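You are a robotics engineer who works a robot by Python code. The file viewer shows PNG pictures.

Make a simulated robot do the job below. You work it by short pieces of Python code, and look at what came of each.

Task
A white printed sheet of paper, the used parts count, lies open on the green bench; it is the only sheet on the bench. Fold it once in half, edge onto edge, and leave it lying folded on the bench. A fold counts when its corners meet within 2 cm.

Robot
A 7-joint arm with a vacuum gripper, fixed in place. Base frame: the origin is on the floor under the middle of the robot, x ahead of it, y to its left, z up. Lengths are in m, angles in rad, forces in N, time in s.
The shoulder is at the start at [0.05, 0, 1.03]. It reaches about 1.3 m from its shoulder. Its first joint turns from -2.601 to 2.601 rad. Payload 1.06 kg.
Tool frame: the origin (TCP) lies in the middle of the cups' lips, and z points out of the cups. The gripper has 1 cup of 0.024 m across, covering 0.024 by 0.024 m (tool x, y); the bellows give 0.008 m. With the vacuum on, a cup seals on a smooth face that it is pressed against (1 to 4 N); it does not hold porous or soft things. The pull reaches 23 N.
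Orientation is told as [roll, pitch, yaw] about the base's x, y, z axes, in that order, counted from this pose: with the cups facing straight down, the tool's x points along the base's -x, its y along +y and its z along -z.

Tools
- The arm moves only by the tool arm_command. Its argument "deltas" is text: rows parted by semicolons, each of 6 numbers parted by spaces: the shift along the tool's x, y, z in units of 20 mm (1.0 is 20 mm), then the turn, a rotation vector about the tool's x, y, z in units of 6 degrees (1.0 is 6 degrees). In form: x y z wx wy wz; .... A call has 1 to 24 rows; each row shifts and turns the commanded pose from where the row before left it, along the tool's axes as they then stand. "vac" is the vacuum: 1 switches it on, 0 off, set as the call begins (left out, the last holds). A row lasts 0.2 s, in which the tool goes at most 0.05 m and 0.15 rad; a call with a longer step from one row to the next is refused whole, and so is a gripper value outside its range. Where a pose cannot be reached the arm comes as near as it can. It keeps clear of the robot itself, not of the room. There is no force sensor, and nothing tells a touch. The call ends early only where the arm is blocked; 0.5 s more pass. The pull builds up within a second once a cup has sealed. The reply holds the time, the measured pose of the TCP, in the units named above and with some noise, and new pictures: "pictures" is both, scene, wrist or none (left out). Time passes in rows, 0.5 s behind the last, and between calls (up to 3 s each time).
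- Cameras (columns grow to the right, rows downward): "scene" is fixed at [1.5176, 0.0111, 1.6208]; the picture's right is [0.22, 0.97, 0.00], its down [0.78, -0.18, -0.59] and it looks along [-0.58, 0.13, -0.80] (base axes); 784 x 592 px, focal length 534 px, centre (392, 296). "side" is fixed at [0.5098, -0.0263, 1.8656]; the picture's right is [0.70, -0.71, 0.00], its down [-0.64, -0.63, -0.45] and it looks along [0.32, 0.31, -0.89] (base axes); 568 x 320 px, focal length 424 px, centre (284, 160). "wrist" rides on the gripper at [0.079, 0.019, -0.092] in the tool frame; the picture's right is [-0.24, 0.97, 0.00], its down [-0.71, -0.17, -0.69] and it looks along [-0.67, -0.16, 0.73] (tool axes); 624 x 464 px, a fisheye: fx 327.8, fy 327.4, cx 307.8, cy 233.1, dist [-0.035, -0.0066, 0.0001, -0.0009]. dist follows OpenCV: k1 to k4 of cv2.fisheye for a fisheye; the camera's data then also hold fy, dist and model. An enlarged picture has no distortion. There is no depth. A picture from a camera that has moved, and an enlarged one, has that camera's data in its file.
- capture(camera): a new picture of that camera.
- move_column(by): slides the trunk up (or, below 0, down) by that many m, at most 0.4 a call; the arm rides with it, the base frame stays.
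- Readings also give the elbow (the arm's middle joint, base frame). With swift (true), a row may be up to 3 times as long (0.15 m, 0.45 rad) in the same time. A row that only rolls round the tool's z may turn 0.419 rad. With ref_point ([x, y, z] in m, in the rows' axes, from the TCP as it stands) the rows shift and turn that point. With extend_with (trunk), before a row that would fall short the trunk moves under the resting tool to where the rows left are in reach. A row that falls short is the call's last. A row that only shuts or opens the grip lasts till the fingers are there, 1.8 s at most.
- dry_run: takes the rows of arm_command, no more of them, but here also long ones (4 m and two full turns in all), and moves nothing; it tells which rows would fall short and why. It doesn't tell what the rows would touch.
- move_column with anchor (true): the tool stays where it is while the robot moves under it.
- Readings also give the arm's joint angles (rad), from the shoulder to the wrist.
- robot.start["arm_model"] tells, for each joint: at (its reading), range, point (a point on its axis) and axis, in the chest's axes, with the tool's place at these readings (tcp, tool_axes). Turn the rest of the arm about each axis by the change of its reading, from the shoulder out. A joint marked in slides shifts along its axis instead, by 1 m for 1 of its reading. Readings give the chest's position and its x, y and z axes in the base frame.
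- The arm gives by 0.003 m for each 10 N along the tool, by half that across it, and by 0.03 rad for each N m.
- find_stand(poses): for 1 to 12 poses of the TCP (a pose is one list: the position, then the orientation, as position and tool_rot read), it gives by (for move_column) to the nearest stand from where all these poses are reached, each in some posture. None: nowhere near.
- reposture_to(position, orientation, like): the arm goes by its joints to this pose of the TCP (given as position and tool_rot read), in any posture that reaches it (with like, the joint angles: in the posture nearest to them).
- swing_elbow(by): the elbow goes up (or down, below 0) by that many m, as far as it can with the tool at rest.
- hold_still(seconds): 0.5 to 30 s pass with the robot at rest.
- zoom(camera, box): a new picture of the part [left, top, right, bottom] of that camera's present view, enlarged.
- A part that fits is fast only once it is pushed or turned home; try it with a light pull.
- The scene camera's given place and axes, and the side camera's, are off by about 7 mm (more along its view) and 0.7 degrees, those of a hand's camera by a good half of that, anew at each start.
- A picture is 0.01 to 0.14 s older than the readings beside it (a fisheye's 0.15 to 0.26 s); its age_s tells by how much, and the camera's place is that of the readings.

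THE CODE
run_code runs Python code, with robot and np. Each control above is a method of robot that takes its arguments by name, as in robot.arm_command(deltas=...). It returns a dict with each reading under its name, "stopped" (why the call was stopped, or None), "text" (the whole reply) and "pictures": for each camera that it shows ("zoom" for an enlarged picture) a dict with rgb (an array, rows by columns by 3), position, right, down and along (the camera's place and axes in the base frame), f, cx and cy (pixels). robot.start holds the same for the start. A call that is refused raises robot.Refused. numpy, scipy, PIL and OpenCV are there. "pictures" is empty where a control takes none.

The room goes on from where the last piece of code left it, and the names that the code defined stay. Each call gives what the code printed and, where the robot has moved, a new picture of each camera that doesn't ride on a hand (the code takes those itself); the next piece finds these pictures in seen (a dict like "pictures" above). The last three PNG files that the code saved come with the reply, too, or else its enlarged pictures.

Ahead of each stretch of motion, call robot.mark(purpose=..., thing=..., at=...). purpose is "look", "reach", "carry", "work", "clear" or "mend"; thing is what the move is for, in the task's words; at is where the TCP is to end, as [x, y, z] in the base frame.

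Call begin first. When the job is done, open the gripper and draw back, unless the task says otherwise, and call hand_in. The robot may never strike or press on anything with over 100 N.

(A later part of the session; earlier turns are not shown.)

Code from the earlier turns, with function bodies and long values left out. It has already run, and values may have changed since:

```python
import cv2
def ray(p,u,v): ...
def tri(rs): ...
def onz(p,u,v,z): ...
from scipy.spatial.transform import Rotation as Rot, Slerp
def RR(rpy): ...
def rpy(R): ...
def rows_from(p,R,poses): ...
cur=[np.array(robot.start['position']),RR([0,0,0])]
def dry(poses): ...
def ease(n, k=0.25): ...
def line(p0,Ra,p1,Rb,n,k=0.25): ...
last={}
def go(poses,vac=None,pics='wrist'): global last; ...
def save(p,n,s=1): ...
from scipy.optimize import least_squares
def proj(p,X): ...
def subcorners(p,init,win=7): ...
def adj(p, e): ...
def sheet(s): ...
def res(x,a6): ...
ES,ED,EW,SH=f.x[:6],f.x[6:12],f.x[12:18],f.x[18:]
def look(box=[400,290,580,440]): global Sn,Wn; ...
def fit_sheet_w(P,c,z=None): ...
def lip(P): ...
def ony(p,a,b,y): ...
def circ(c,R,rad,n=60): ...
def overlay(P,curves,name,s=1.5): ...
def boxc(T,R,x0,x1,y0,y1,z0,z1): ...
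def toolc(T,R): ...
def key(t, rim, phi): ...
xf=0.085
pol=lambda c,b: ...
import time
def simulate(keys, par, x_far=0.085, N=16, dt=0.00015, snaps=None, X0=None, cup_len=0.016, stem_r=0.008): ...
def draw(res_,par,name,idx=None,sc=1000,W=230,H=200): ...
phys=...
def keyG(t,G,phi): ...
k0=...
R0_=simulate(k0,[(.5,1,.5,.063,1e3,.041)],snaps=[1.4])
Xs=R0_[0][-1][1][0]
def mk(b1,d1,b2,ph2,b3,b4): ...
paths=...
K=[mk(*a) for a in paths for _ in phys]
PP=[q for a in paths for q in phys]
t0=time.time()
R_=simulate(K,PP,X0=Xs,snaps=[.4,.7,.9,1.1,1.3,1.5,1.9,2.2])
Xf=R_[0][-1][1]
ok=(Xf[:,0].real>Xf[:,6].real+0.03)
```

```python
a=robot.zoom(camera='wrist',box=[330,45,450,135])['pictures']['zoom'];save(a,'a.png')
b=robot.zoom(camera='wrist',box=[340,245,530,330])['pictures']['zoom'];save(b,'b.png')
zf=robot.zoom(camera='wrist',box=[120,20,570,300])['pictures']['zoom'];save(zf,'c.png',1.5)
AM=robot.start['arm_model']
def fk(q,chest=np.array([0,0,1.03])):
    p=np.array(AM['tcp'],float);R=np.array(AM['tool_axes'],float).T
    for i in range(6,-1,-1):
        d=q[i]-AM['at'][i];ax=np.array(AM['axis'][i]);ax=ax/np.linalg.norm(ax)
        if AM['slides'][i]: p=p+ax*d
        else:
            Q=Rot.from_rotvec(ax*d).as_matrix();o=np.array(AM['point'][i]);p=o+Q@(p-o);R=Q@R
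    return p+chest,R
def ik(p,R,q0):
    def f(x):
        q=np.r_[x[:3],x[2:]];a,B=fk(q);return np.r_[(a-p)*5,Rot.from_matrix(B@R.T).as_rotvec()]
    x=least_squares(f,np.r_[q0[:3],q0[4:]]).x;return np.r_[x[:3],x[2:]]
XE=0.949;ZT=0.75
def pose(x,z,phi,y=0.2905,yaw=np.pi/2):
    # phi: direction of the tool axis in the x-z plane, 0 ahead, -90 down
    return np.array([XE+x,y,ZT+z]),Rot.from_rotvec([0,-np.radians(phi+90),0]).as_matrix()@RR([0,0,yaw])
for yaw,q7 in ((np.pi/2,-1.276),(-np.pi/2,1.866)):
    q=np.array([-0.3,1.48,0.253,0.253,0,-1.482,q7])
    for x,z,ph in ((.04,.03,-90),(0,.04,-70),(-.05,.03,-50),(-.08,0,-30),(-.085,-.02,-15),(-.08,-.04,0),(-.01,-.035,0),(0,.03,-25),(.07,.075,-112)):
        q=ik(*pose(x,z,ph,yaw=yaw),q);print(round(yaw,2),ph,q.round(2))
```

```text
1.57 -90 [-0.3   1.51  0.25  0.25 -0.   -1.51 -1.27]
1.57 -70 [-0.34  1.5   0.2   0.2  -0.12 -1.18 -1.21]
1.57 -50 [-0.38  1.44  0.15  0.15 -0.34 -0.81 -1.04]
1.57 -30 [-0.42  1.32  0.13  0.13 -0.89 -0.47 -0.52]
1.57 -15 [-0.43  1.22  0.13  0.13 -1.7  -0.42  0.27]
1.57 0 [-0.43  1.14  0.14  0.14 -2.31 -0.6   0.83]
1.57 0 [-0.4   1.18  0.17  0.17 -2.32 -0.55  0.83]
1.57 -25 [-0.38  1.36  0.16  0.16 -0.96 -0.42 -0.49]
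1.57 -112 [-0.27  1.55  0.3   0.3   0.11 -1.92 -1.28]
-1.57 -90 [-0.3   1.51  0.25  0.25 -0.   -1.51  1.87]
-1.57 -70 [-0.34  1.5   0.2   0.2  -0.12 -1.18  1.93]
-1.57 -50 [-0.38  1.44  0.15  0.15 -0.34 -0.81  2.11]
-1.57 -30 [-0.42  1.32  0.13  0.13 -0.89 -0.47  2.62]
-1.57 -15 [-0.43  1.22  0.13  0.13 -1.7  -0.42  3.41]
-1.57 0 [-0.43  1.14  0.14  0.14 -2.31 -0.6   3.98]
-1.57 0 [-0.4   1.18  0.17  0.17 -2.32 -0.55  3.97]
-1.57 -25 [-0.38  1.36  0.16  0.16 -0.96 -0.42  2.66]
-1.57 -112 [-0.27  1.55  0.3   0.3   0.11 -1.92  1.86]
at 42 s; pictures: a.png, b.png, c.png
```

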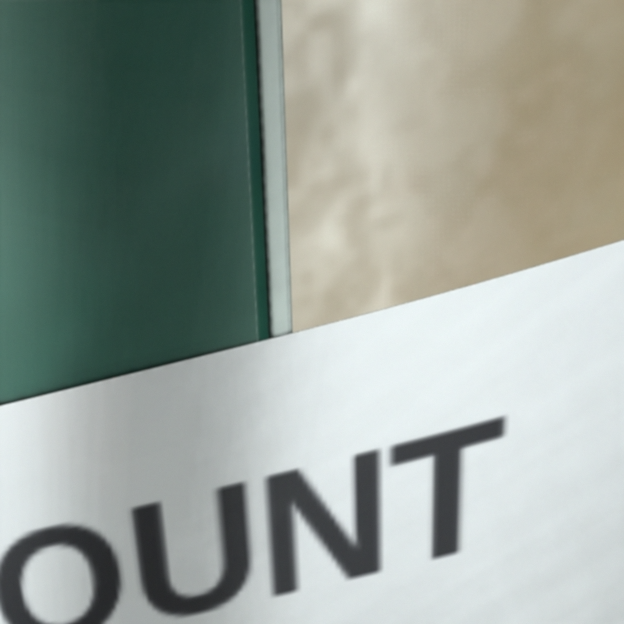

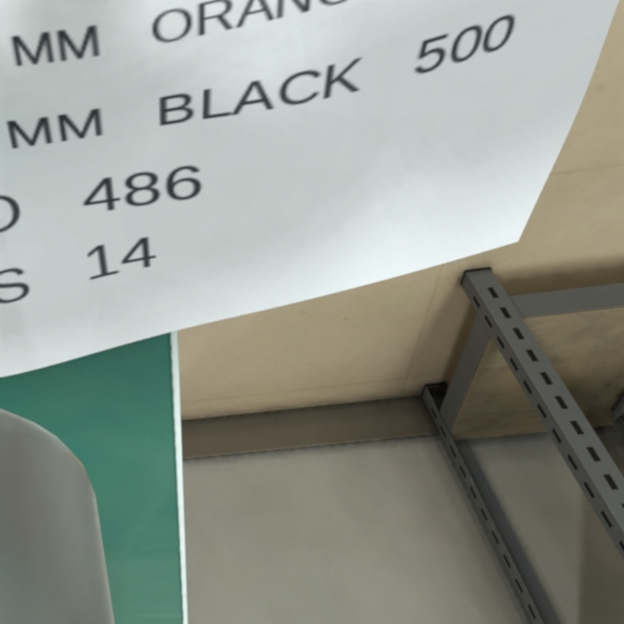

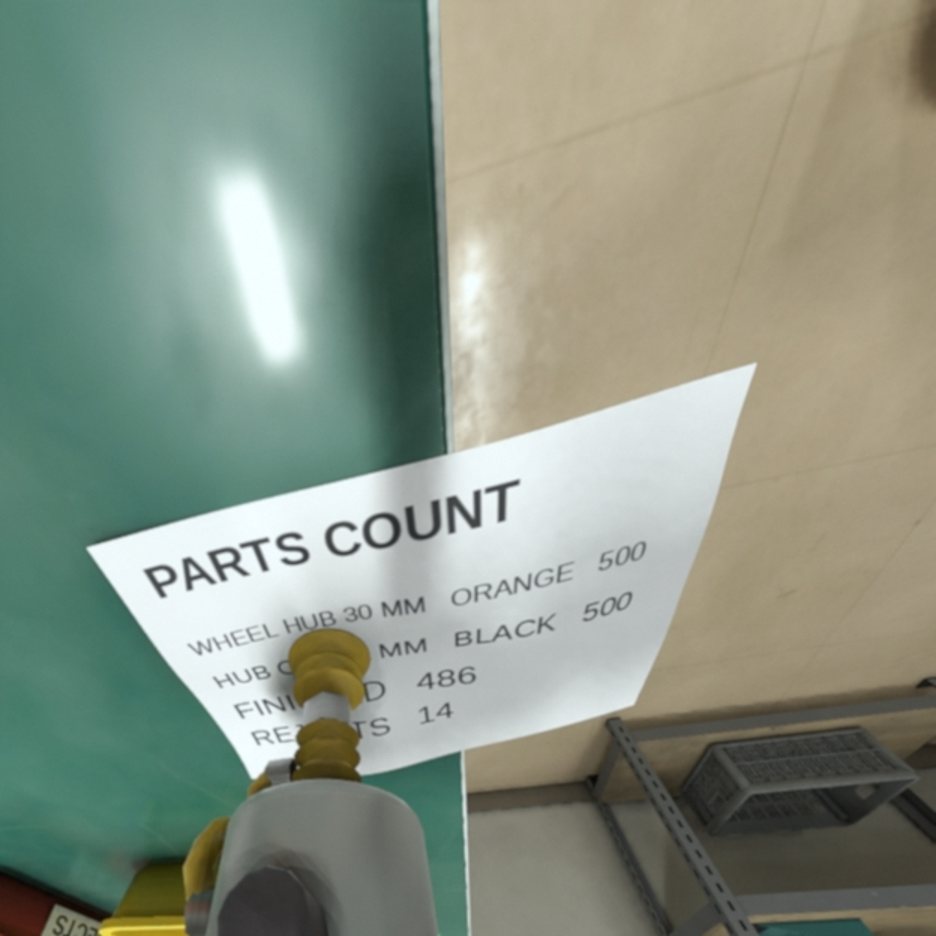

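```python
from scipy.interpolate import PchipInterpolator
YS=0.2905
def spline(ks,n=None,k=0.2,wrot=0.15,smooth=True):
    # ks: (x,z,phi) in bench-edge coordinates; even pace along the way
    ks=np.array(ks,float);d=np.sqrt((np.diff(ks[:,:2],axis=0)**2).sum(1)+(wrot*np.radians(np.diff(ks[:,2])))**2)
    s=np.r_[0,np.cumsum(d)];f=PchipInterpolator(s,ks)
    return f(ease(n,k)*s[-1])
def steps(path):
    p,R=cur;o=[]
    for q,Q in path:
        o.append((np.linalg.norm(q-p),np.linalg.norm(Rot.from_matrix(R.T@Q).as_rotvec())));p,R=q,Q
    return np.max(o,0).round(3)
ks=[(.044,-.0035,-90),(.044,.008,-90),(.03,.03,-82),(-.02,.042,-62),(-.065,.025,-40),(-.085,-.01,-20),(-.083,-.04,-8)]
pts=[(.0415,-.004,-90),(.044,-.0035,-90)]+list(spline(ks,21,0.15))
path=[pose(*a) for a in pts]
print(steps(path));d=dry(path)['text'];print(d)
if 'every row' in d:
    robot.mark(purpose='reach',thing='overhanging end of the sheet of paper',at=[0.942,YS,0.712])
    r=go(path,vac=0);print(r['stopped'])
    look([390,240,550,380])
    Zd=robot.zoom(camera='side',box=[280,120,380,200])['pictures']['zoom'];save(Zd,'d.png',1.5)
```

```text
[0.014 0.091]
every row is in reach
clock: 50.1
position: [0.8671, 0.2907, 0.7107]
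tool_rot: [-1.433, 0.001, 1.572]
joint angles: [-0.433, 1.169, 0.134, 0.134, -2.065, -0.492, 0.613]
elbow: [0.5933, 0.2512, 0.7748]
joints allow a turn about the tool's z of: [2.269, -3.491]
trunk travel left (down, up): [-0.525, 0.185]
chest position: [0.0006, 0.0007, 1.03]
chest axes: [[1.0, 0.0, 0.0], [0.0, 1.0, -0.0001], [0.0, 0.0001, 1.0]]
cmd [0.866  0.2905 0.71  ] [-1.431 -0.     1.571]
None
at 50 s; pictures: scene, side, w.png, s.png, d.png
```

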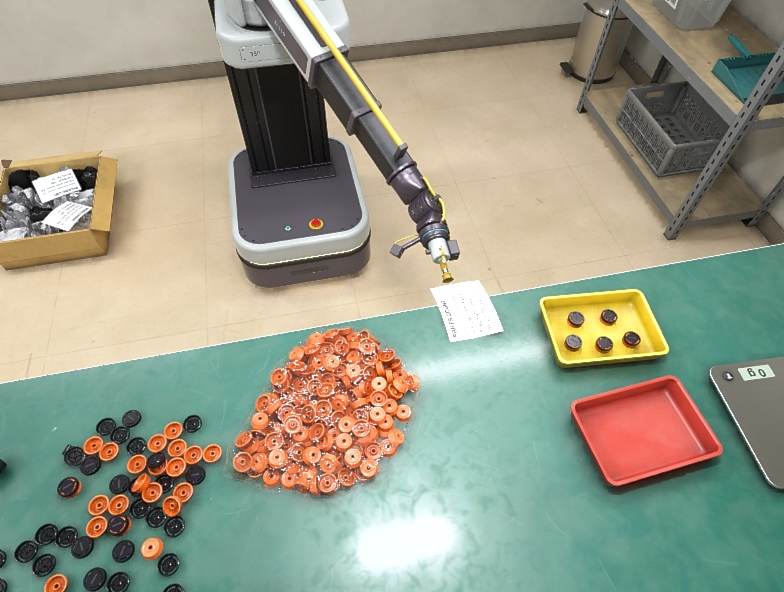

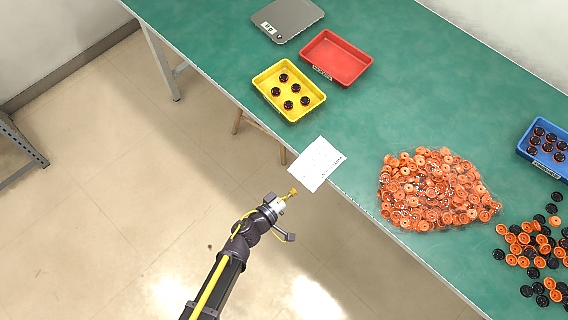

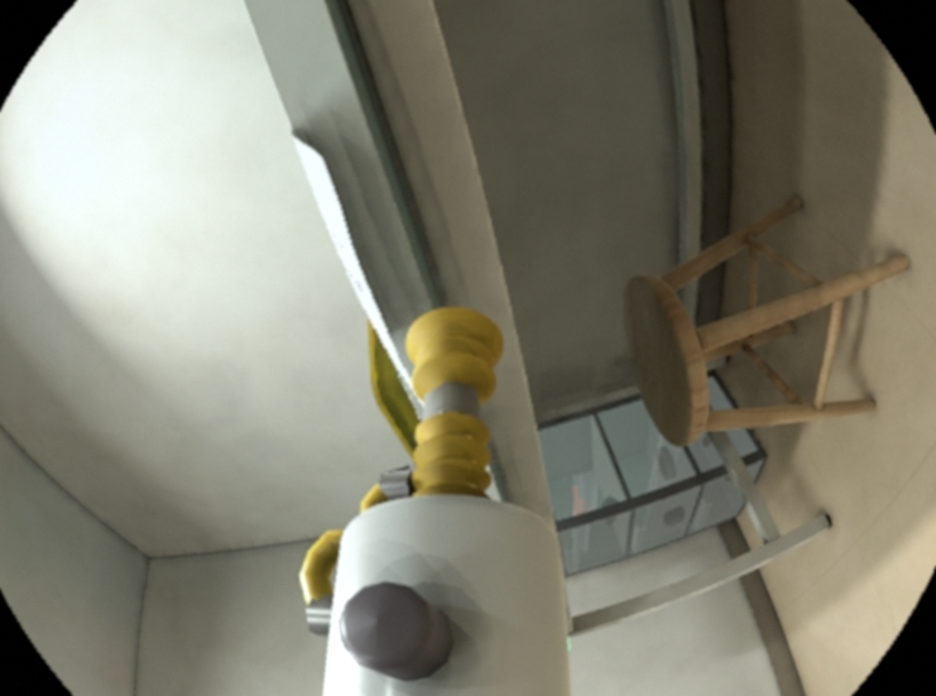

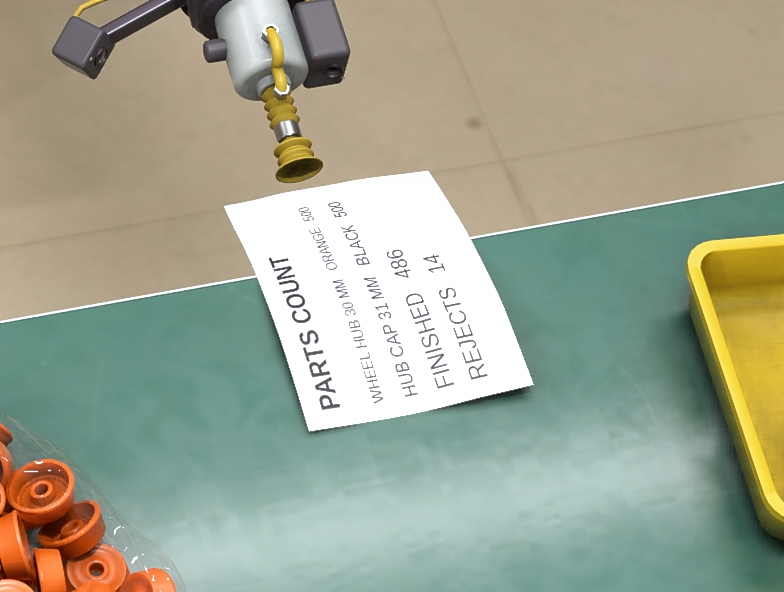

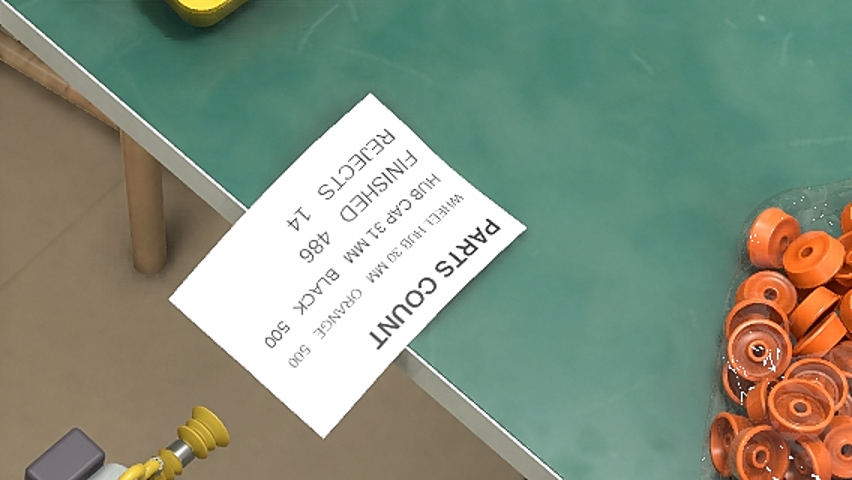

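```python
Sa_=adj(Sn,ES);Za=adj(Zd,ED);Wa=adj(Wn,EW)
cs=subcorners(Sn,[(225,206),(429,171),(533,385),(309,431)],5);cd=subcorners(Zd,np.array([(323,438),(169,299),(370,93),(527,229)])/1.5,4)
for n,a,b in zip('ABCD',cs,cd): print(n,*tri([ray(Sa_,*a),ray(Za,*b)]))
print('A 3 cams',tri([ray(Sa_,*cs[0]),ray(Za,*cd[0]),ray(Wa,323/1.5,157/1.5)]))
print('tcp',tri([ray(Sa_,299,170),ray(Za,212/1.5,426/1.5)]),r['position'])
for a,b in ((275,198),(325,186),(375,176)):
    X=[onz(Sa_,a,b,z) for z in (0.73,0.735,0.74,0.745)];print(np.round(X,4).tolist(),(proj(Za,X)*1.5).round().tolist())
print(onz(Sa_,420,413,0.75))
```

```text
A [0.89278459 0.24107408 0.72927185] [np.float64(9.285306197191641e-05), np.float64(9.285306197183843e-05)]
B [0.89348817 0.34594613 0.72975818] [np.float64(0.0002760164557972563), np.float64(0.0002760164557970913)]
C [1.03776094 0.34482456 0.75594036] [np.float64(0.0002255827935783833), np.float64(0.00022558279357840394)]
D [1.037125   0.24015975 0.75128999] [np.float64(3.5616120035631675e-05), np.float64(3.5616120035548097e-05)]
A 3 cams (array([0.89312414, 0.24029528, 0.72868492]), [np.float64(0.0009465836221330173), np.float64(0.0010047119683991147), np.float64(0.0018977530502659612)])
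tcp (array([0.86579712, 0.28905246, 0.71077392]), [np.float64(0.00016971982782563663), np.float64(0.00016971982782562641)]) [0.8671, 0.2907, 0.7107]
[[0.8938, 0.2667, 0.73], [0.8973, 0.2652, 0.735], [0.9008, 0.2638, 0.74], [0.9043, 0.2624, 0.745]] [[286.0, 403.0], [294.0, 396.0], [302.0, 389.0], [309.0, 382.0]]
[[0.8919, 0.2928, 0.73], [0.8954, 0.2912, 0.735], [0.8989, 0.2896, 0.74], [0.9025, 0.2881, 0.745]] [[244.0, 371.0], [252.0, 364.0], [260.0, 357.0], [268.0, 350.0]]
[[0.8912, 0.3188, 0.73], [0.8947, 0.317, 0.735], [0.8982, 0.3153, 0.74], [0.9018, 0.3136, 0.745]] [[205.0, 338.0], [213.0, 331.0], [220.0, 324.0], [228.0, 318.0]]
[1.03772251 0.29188805 0.75      ]
at 50 s; pictures: none, as the robot has not moved
```

```python
YS=0.2925
xf=1.0375-XE
def G(c,b,phi): return keyG(0,pol(c,b),phi)[1:]
def Rm(c,b,phi): return key(0,pol(c,b),phi)[1:]
p2=lambda a:pose(*a,y=YS)
ks1=[(-.083,-.04,-8),(-.03,-.04,-8),(-.0085,-.037,-8)]
ks2=[(-.0085,-.037,-8),G(.151,0,-8),G(.1505,10,-16),G(.150,20,-27),G(.1495,32,-39)]
print(np.round(ks2,4))
pts=list(spline(ks1,8,0.3))+list(spline(ks2,16,0.2))
path=[p2(a) for a in pts]
print(steps(path));d=dry(path)['text'];print(d)
def look3(b1=[400,240,560,390],b2=[275,105,385,200]):
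    global Zd
    look(b1);Zd=robot.zoom(camera='side',box=b2)['pictures']['zoom'];save(Zd,'d.png',1.5)
if 'every row' in d:
    robot.mark(purpose='work',thing='sheet of paper',at=list(path[-1][0]))
    r=go(path,vac=0);print(r['stopped']);look3()
```

```text
[[-8.50e-03 -3.70e-02 -8.00e+00]
 [-9.30e-03 -1.66e-02 -8.00e+00]
 [-9.30e-03  2.30e-03 -1.60e+01]
 [-7.50e-03  1.83e-02 -2.70e+01]
 [-1.20e-03  3.76e-02 -3.90e+01]]
[0.013 0.058]
every row is in reach
clock: 55.4
position: [0.9493, 0.2924, 0.7885]
tool_rot: [-0.888, -0.001, 1.57]
joint angles: [-0.372, 1.422, 0.166, 0.166, -0.501, -0.63, -0.913]
elbow: [0.7075, 0.2561, 0.9263]
joints allow a turn about the tool's z of: [3.84, -2.094]
trunk travel left (down, up): [-0.525, 0.185]
chest position: [0.0006, 0.0007, 1.03]
chest axes: [[1.0, 0.0, 0.0], [0.0, 1.0, -0.0001], [0.0, 0.0001, 1.0]]
cmd [0.9478 0.2925 0.7876] [-0.89  -0.     1.571]
None
at 55 s; pictures: scene, side, w.png, s.png, d.png
```

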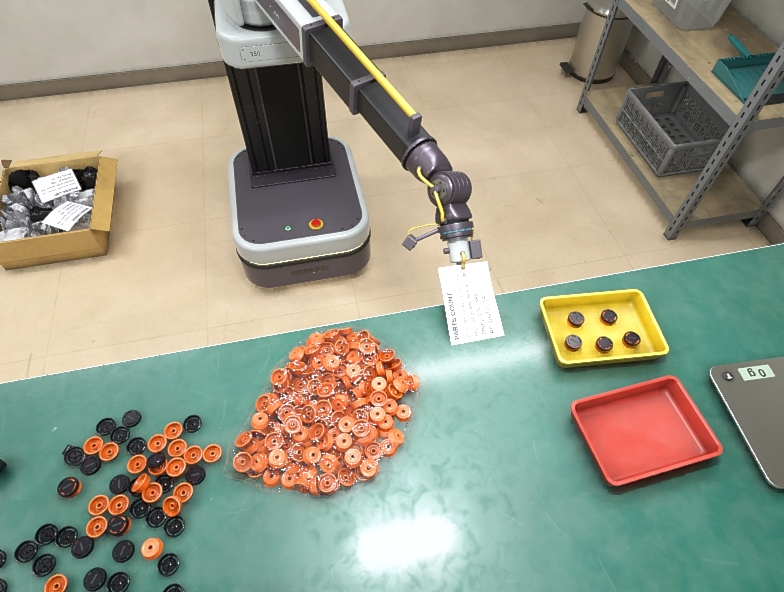

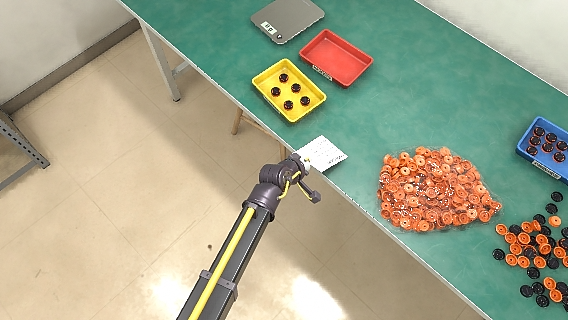

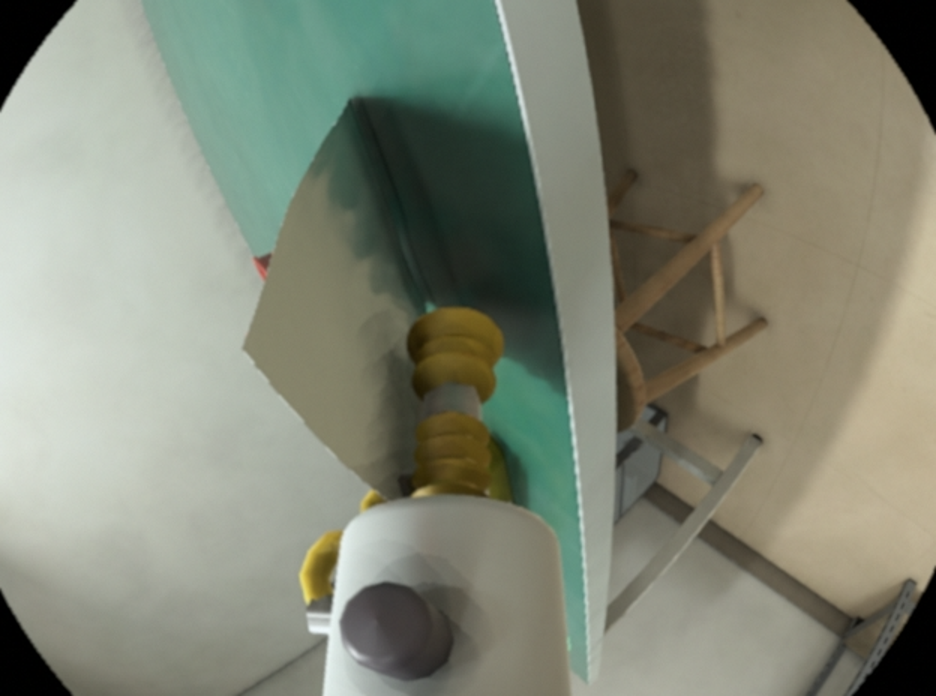

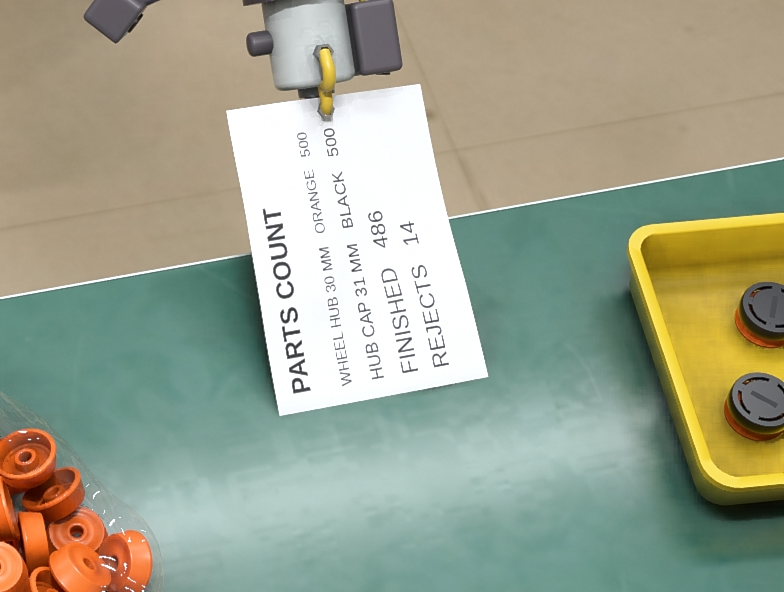

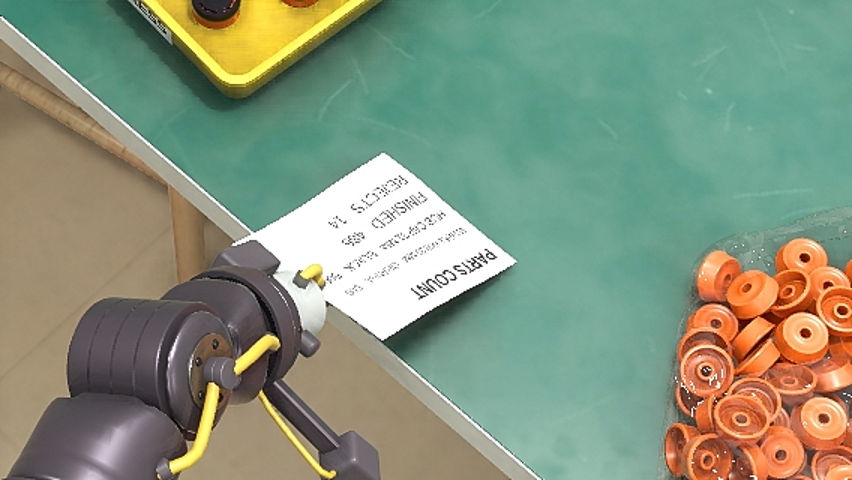

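```python
def meas(cs=None,cd=None,cw=None,ref=True):
    Sa_=adj(Sn,ES);Za=adj(Zd,ED);Wa=adj(Wn,EW);out={}
    for n in 'ABCD':
        rs=[]
        if cs and n in cs: rs.append(ray(Sa_,*(subcorners(Sn,[cs[n]],4)[0] if ref else cs[n])))
        if cd and n in cd: rs.append(ray(Za,*(np.array(cd[n])/1.5)))
        if cw and n in cw: rs.append(ray(Wa,*(np.array(cw[n])/1.5)))
        if len(rs)>1:
            X,e=tri(rs);out[n]=X;T=np.array(last['position']);Rt=RR(last['tool_rot'])
            print(n,X.round(4),'err',np.round(e,4),'tool',(Rt.T@(X-T)).round(4))
        elif len(rs)==1:
            o,d=rs[0];X=o+d*(0.7505-o[2])/d[2];out[n]=X;print(n,'on bench',X.round(4))
    return out
M=meas({'A':(227,111),'B':(420,85),'C':(487,377),'D':(279,415)},{'A':(381,341),'B':(231,244),'C':(384,153),'D':(516,262)},{'A':(244,347),'D':(354,98)})
print(np.linalg.norm(M['A']-M['D']),np.linalg.norm(M['B']-M['C']))
save(robot.zoom(camera='scene',box=[440,245,490,285])['pictures']['zoom'],'a.png')
```

```text
A [0.9189 0.242  0.8291] err [0.0002 0.0008 0.001 ] tool [ 0.0504 -0.0124 -0.0492]
B [0.9106 0.3457 0.8131] err [0.0004 0.0004] tool [-0.0533  0.0054 -0.0456]
C [1.0437 0.3457 0.749 ] err [0. 0.] tool [-0.0534 -0.0288  0.0982]
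D [1.0431 0.2411 0.748 ] err [0.0003 0.0005 0.0003] tool [ 0.0512 -0.0278  0.0983]
0.14832909277253448 0.14773258210866005
at 55 s; pictures: a.png
```

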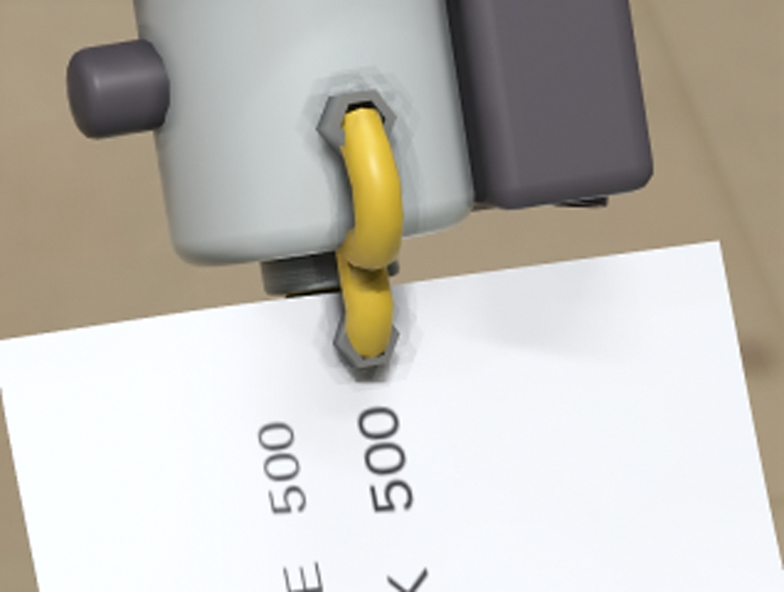

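```python
def curve3(views,P0,P1,deg=3):
    # fit a 3D curve between P0 and P1 to pixel points picked along it in several views
    t=np.linspace(0,1,200)
    def cv(x):
        c=x.reshape(deg,3);B=np.array([np.sin((k+1)*np.pi*t) for k in range(deg)]).T
        return P0+np.outer(t,P1-P0)+B@c
    def f(x):
        X=cv(x);o=[]
        for P,pts in views:
            q=proj(P,X)
            for p in pts:
                i=np.clip(np.linalg.norm(q-p,axis=1).argmin(),0,198);e=q[i+1]-q[i];e=e/np.linalg.norm(e)
                o.append(e[0]*(p-q[i])[1]-e[1]*(p-q[i])[0])
        ch=(P1-P0)/np.linalg.norm(P1-P0)
        return np.r_[o,x.reshape(deg,3)@ch*300,x*20]
    s=least_squares(f,np.zeros(3*deg),x_scale=1e-3,diff_step=None);return cv(s.x)
def edge_pts(P,a,b,n=12,w=14):
    g=cv2.GaussianBlur(P['rgb'].astype(np.float32),(0,0),0.8);a=np.array(a,float);b=np.array(b,float)
    d=(b-a)/np.linalg.norm(b-a);nn=np.array([-d[1],d[0]]);o=[]
    for s in np.linspace(.08,.92,n):
        k=np.arange(-w,w,0.25);q=a+(b-a)*s+np.outer(k,nn)
        v_=cv2.remap(g,(q[:,0]-0.5).astype(np.float32)[None],(q[:,1]-0.5).astype(np.float32)[None],cv2.INTER_LINEAR)[0]
        gr=np.linalg.norm(np.gradient(v_,axis=0),axis=1);o.append(q[gr.argmax()])
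    return np.array(o)
Sa_=adj(Sn,ES);Za=adj(Zd,ED);Wa=adj(Wn,EW)
for n0,n1,s0,s1,d0,d1 in (('A','D',(227,111),(279,415),(381,341),(516,262)),('B','C',(420,85),(487,377),(231,244),(384,153))):
    es=edge_pts(Sn,s0,s1,w=8);ed=edge_pts(Zd,np.array(d0)/1.5,np.array(d1)/1.5,w=7)
    X=curve3([(Sa_,es),(Za,ed)],M[n0],M[n1]);ch=(M[n1]-M[n0])/0.148;nn=np.array([-ch[2],0,ch[0]])
    print(n0,np.round((X[::22]-M[n0])@nn*1000,1),np.round(X[::22,1],4))
save(robot.zoom(camera='wrist',box=[130,40,370,340])['pictures']['zoom'],'a.png',1.4)
```

```text
A [0.  1.8 3.2 3.9 4.  3.3 2.3 1.2 0.5 0. ] [0.242  0.2418 0.2416 0.2414 0.2412 0.241  0.2409 0.2409 0.241  0.2411]
B [ 0.  -4.5 -5.2 -1.5  3.5  5.8  4.5  1.5 -0.2 -0. ] [0.3457 0.3464 0.346  0.3443 0.3427 0.3423 0.3434 0.345  0.3458 0.3457]
at 55 s; pictures: a.png
```

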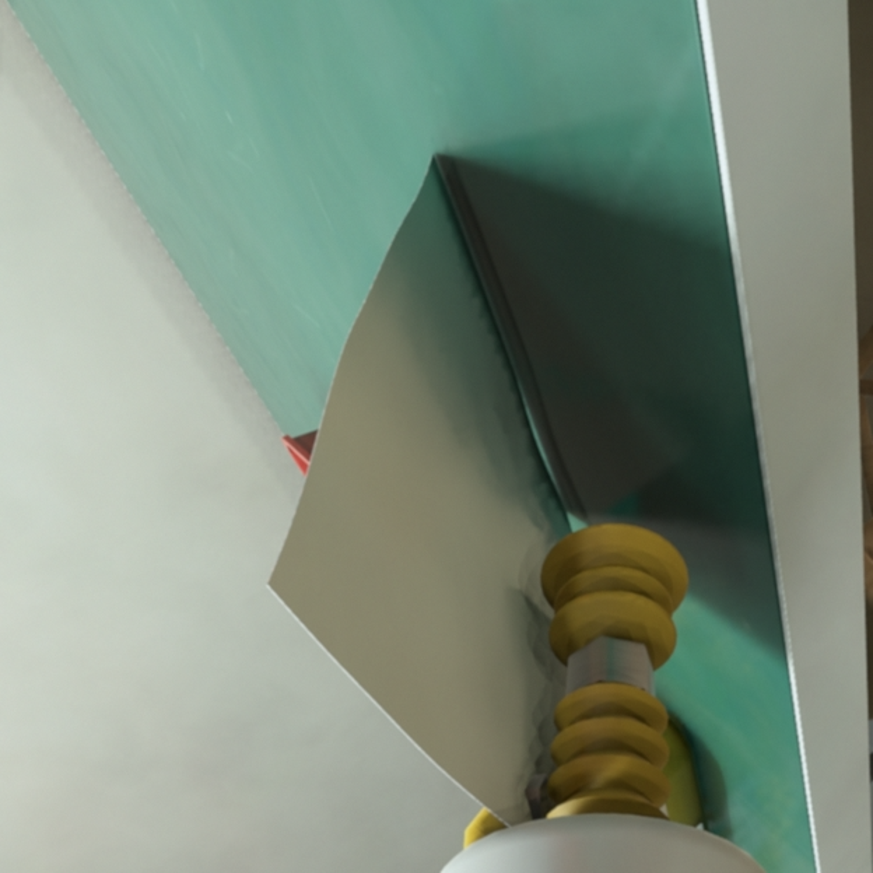

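```python
c_now=(cur[0][0]-XE,cur[0][2]-ZT,-39)
xf=1.0435-XE
ks=[c_now,G(.153,42,-53),G(.151,55,-73)]
path=[p2(a) for a in spline(ks,12,0.3)]
print(np.round(ks,4),steps(path));d=dry(path)['text'];print(d)
if 'every row' in d:
    robot.mark(purpose='work',thing='sheet of paper',at=list(path[-1][0]))
    r=go(path);print(r['stopped']);look3()
```

```text
[[-1.20e-03  3.76e-02 -3.90e+01]
 [ 6.70e-03  5.30e-02 -5.30e+01]
 [ 1.54e-02  6.85e-02 -7.30e+01]] [0.005 0.071]
every row is in reach
clock: 58.3
position: [0.9663, 0.2926, 0.8195]
tool_rot: [-0.297, 0.0, 1.569]
joint angles: [-0.328, 1.543, 0.215, 0.215, -0.099, -1.262, -1.223]
elbow: [0.8127, 0.264, 1.0081]
joints allow a turn about the tool's z of: [4.189, -1.745]
trunk travel left (down, up): [-0.525, 0.185]
chest position: [0.0007, 0.0007, 1.03]
chest axes: [[1.0, 0.0, -0.0001], [0.0, 1.0, -0.0001], [0.0001, 0.0001, 1.0]]
cmd [0.9644 0.2925 0.8185] [-0.297  0.     1.571]
None
at 58 s; pictures: scene, side, w.png, s.png, d.png
```

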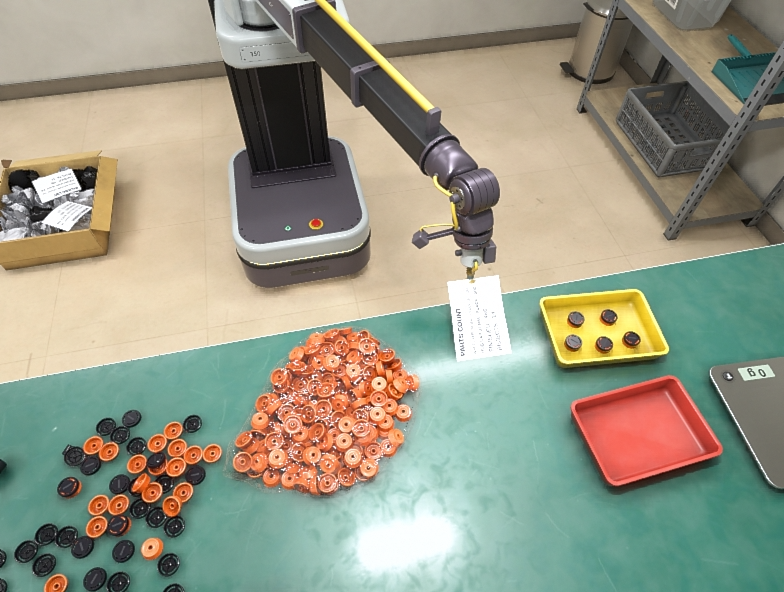

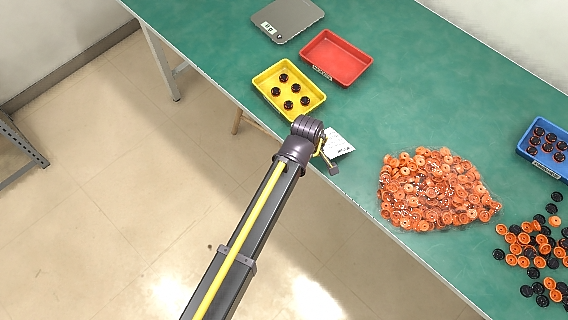

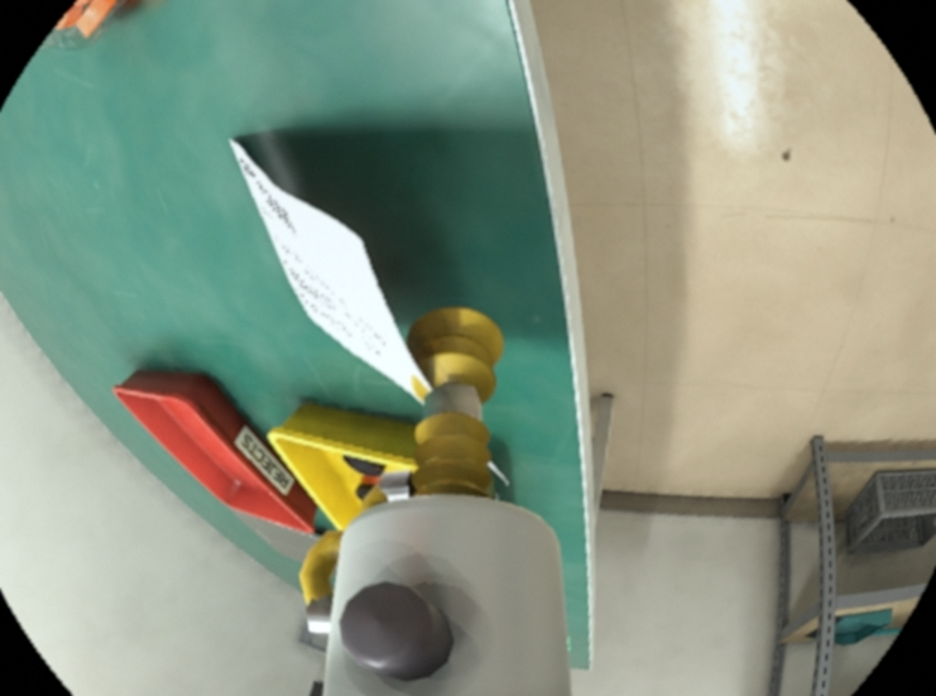

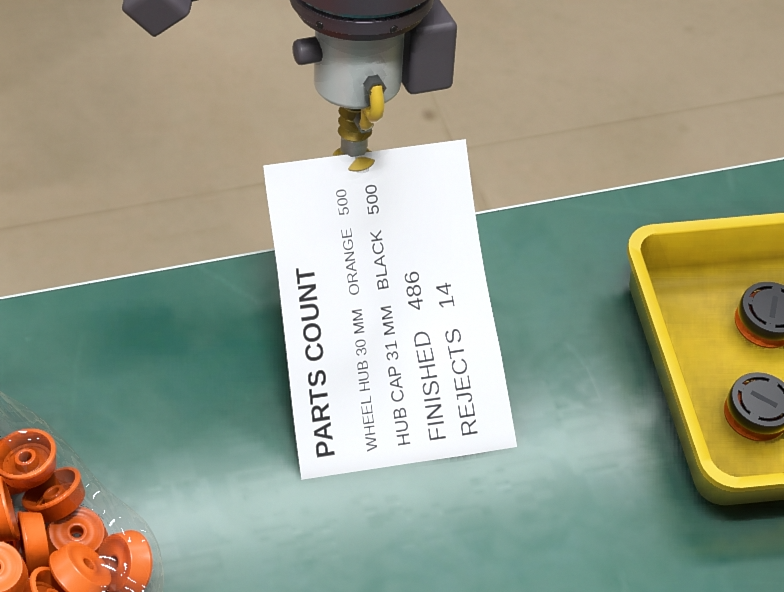

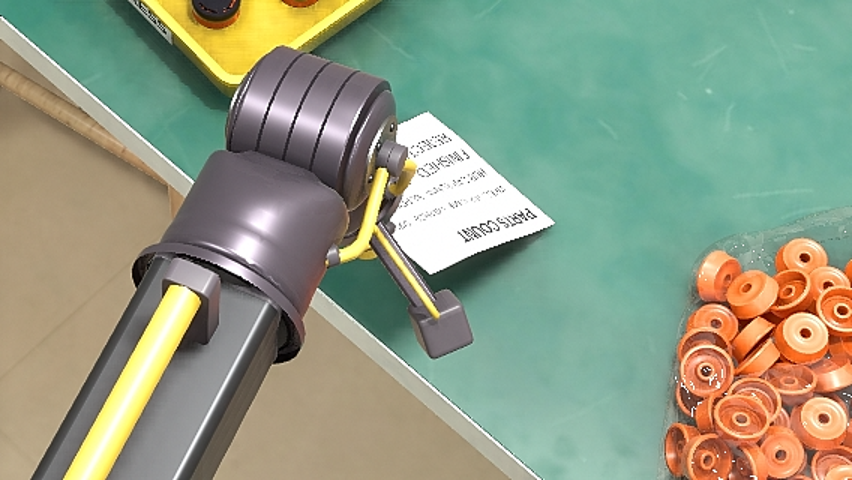

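```python
M=meas({'A':(264,166),'B':(465,140),'C':(516,447),'D':(301,479)},{'A':(430,274),'C':(427,112),'D':(555,223)},{'A':(362,239),'B':(509,484),'D':(231,139),'C':(312,318)})
print(np.linalg.norm(M['A']-M['D']),np.linalg.norm(M['B']-M['C']))
Sa_=adj(Sn,ES);Za=adj(Zd,ED);Wa=adj(Wn,EW)
es=edge_pts(Sn,(264,166),(301,479),w=8);ed=edge_pts(Zd,np.array((430,274))/1.5,np.array((555,223))/1.5,w=7)
X=curve3([(Sa_,es),(Za,ed)],M['A'],M['D']);ch=(M['D']-M['A'])/0.148;nn=np.array([-ch[2],0,ch[0]])
print(np.round((X[::22]-M['A'])@nn*1000,1),np.round(X[::22,1],4))
save(robot.zoom(camera='scene',box=[450,255,500,295])['pictures']['zoom'],'a.png')
z=robot.zoom(camera='wrist',box=[130,70,380,340]);save(z['pictures']['zoom'],'b.png',1.4)
```

```text
A [0.9624 0.247  0.8402] err [0.0002 0.0009 0.0011] tool [ 0.0456 -0.0024 -0.0209]
B [0.9584 0.3497 0.8261] err [0.0009 0.0009] tool [-0.0571  0.0057 -0.0086]
C [1.0834 0.3459 0.749 ] err [0.0001 0.0005 0.0005] tool [-0.0535 -0.0913  0.1016]
D [1.0787 0.241  0.7495] err [0.0001 0.0005 0.0003] tool [ 0.0514 -0.0871  0.0999]
0.14762843316793714 0.1468898321944867
[ 0.   0.9  1.8  2.4  2.4  1.8  0.8 -0.1 -0.3 -0. ] [0.247  0.2464 0.2458 0.2451 0.2444 0.2437 0.243  0.2423 0.2416 0.241 ]
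at 58 s; pictures: a.png, b.png
```

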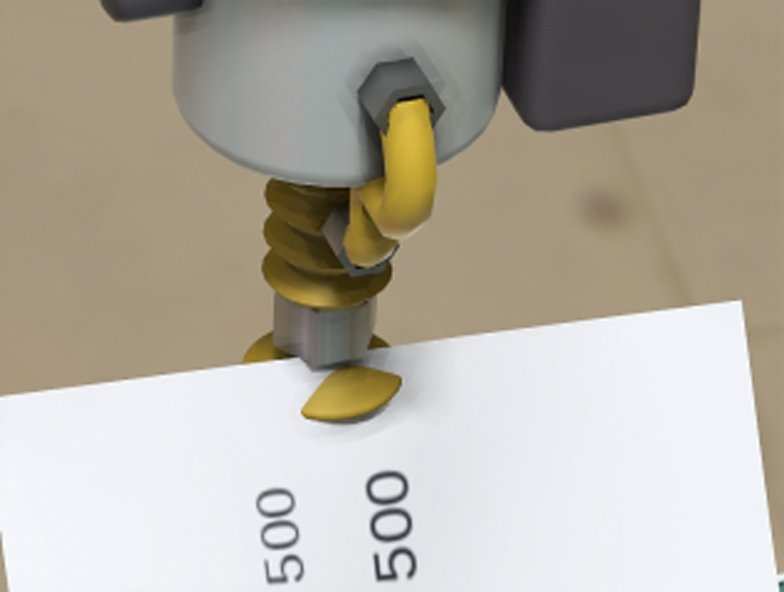

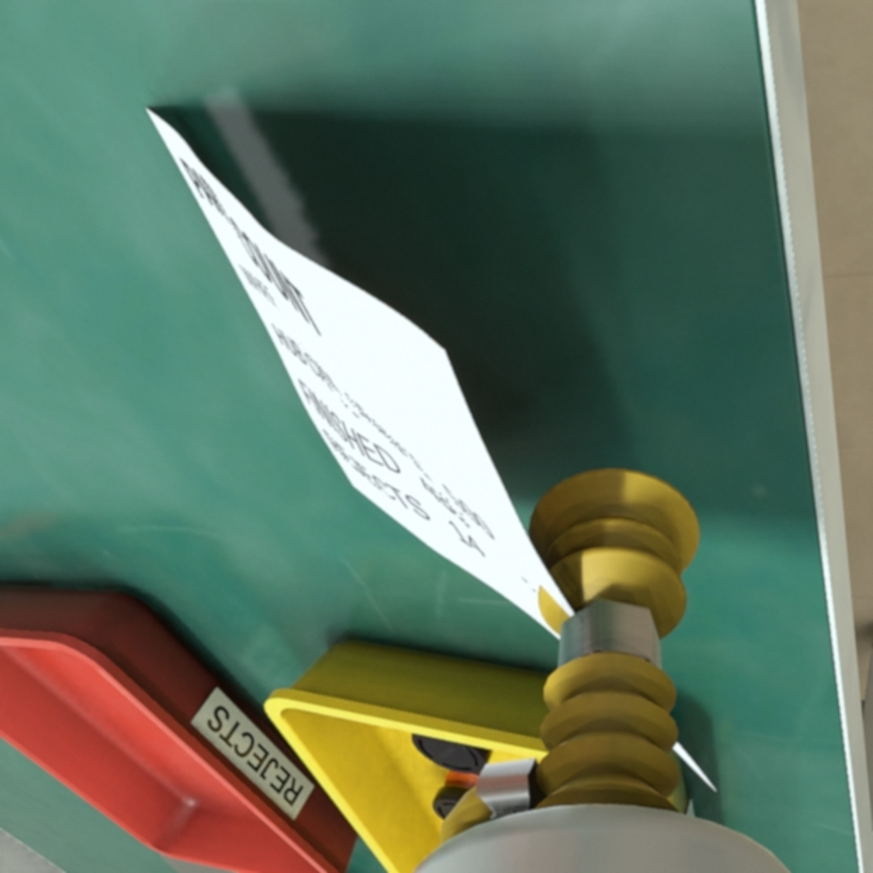

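```python
xf=1.081-XE-0.0012
def Dk(c,b,phi,loc=-0.0025+0.012j):
    p=pol(c,b)-loc*np.exp(1j*np.radians(phi));return (p.real,p.imag,phi)
c_now=(cur[0][0]-XE,cur[0][2]-ZT,-73)
pc=complex(*c_now[:2])+(-0.0025+0.012j)*np.exp(1j*np.radians(-73))-xf
print(abs(pc),180-np.degrees(np.angle(pc)))
c0=abs(pc)
ks=[c_now,Dk(c0+.0005,48,-69),Dk(c0+.001,62,-65),Dk(c0+.002,76,-60)]
path=[pose(*a,y=YS+0.001*s) for a,s in zip(spline(ks,16,0.3),ease(16))]
print(np.round(ks,4),steps(path));d=dry(path)['text'];print(d)
if 'every row' in d:
    robot.mark(purpose='work',thing='sheet of paper',at=list(path[-1][0]))
    r=go(path);print(r['stopped']);look3([420,260,560,380],[290,95,390,185])
```

```text
0.12841417620332704 35.38640415110899
[[ 1.540e-02  6.850e-02 -7.300e+01]
 [ 3.420e-02  8.920e-02 -6.900e+01]
 [ 6.020e-02  1.069e-01 -6.500e+01]
 [ 9.010e-02  1.184e-01 -6.000e+01]] [0.008 0.021]
every row is in reach
clock: 61.9
position: [1.0388, 0.2953, 0.8687]
tool_rot: [-0.524, 0.005, 1.571]
joint angles: [-0.318, 1.576, 0.23, 0.23, -0.182, -1.084, -1.208]
elbow: [0.8462, 0.2618, 1.0349]
joints allow a turn about the tool's z of: [4.189, -1.745]
trunk travel left (down, up): [-0.525, 0.185]
chest position: [0.0006, 0.0008, 1.03]
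chest axes: [[1.0, 0.0, 0.0], [0.0, 1.0, -0.0002], [0.0, 0.0002, 1.0]]
cmd [1.0391 0.2935 0.8684] [-0.524  0.     1.571]
None
at 62 s; pictures: scene, side, w.png, s.png, d.png
```

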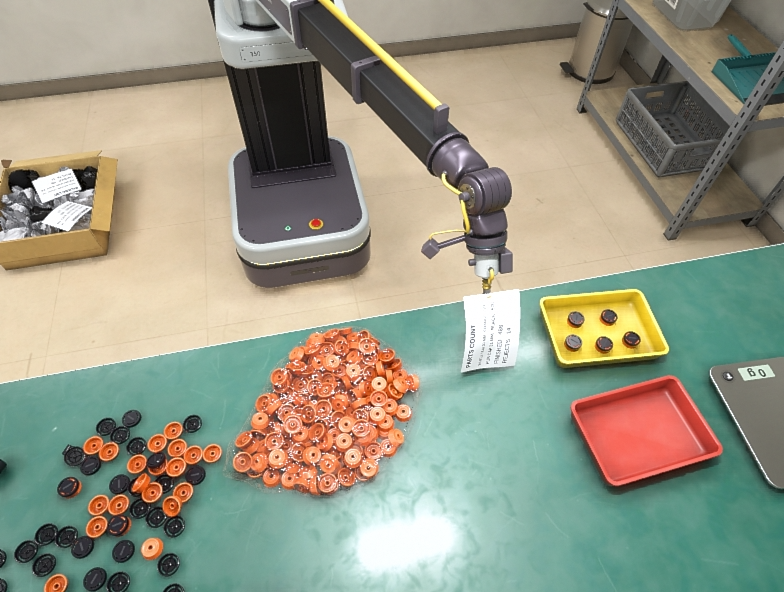

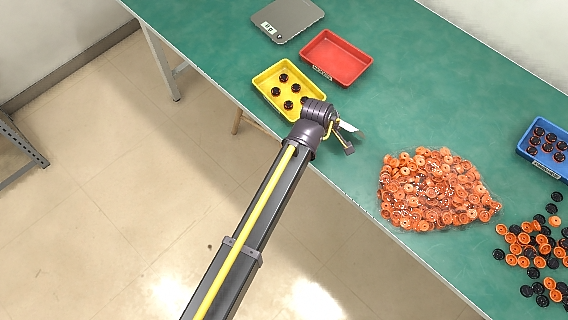

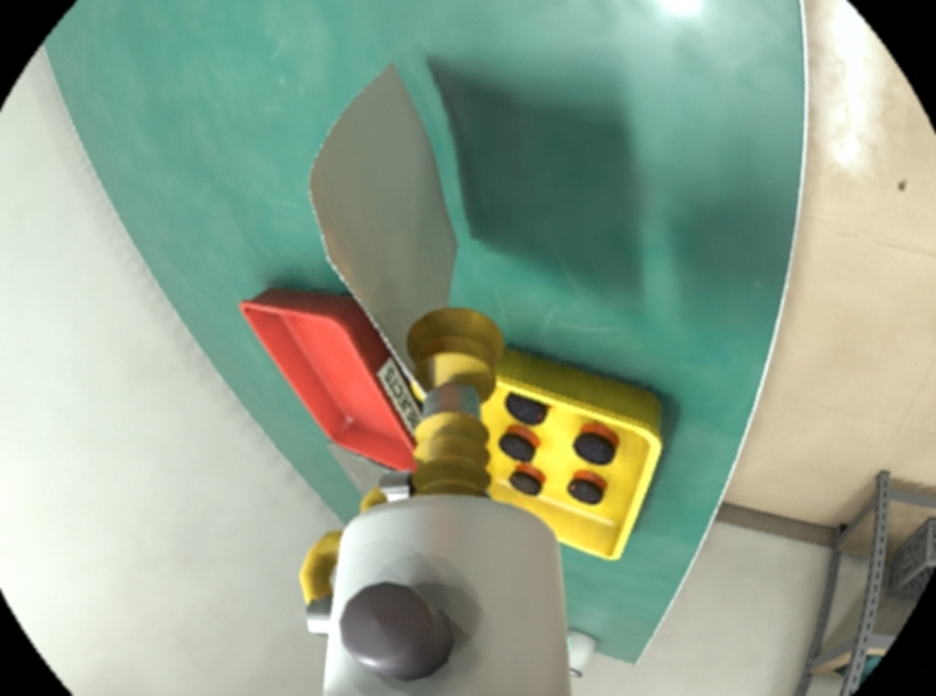

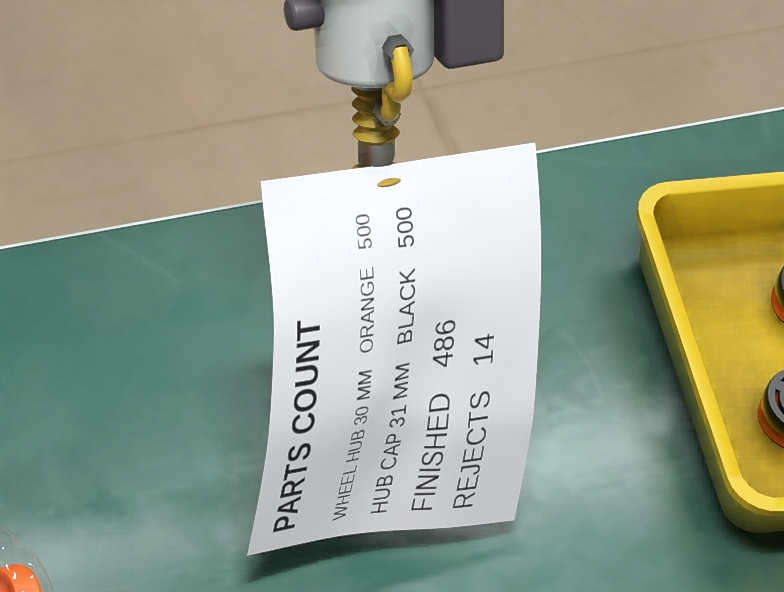

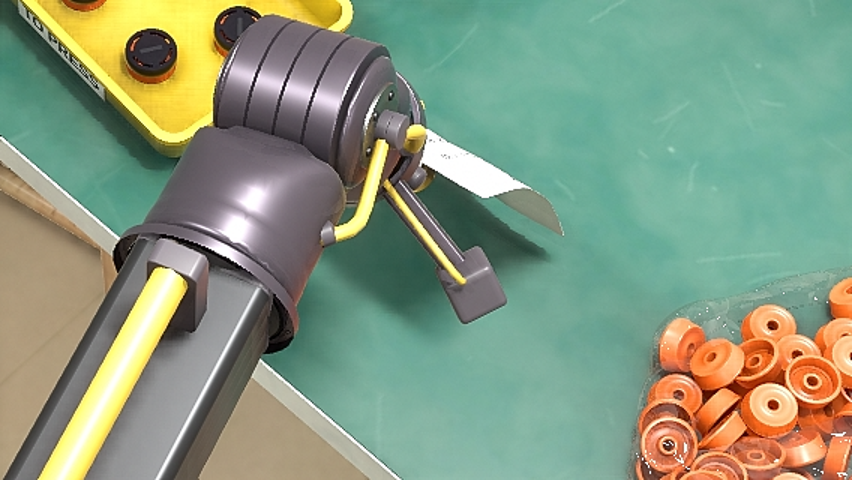

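```python
M=meas({'A':(261,181),'B':(535,143),'C':(514,520),'D':(247,555)},{'A':(485,198),'D':(563,237)},{'A':(328,259),'D':(392,65),'C':(457,245)})
save(robot.zoom(camera='scene',box=[468,275,508,307])['pictures']['zoom'],'a.png')
z=robot.zoom(camera='wrist',box=[240,190,350,300]);save(z['pictures']['zoom'],'b.png',1.2)
z=robot.zoom(camera='wrist',box=[170,20,380,310]);save(z['pictures']['zoom'],'c.png',1.4)
print(z['text'])
```

```text
A [1.0358 0.2485 0.8923] err [0.0008 0.0008 0.0011] tool [ 0.0469 -0.0091 -0.0217]
B on bench [0.9461 0.4112 0.7505]
C [1.1138 0.3385 0.759 ] err [0.0001 0.0001] tool [-0.0437 -0.0102  0.1323]
D [1.1124 0.2359 0.77  ] err [0.0007 0.0014 0.0013] tool [ 0.059  -0.0142  0.1225]
1.71 times; it has an f, cx and cy of its own
at 62 s; pictures: a.png, b.png, c.png
```

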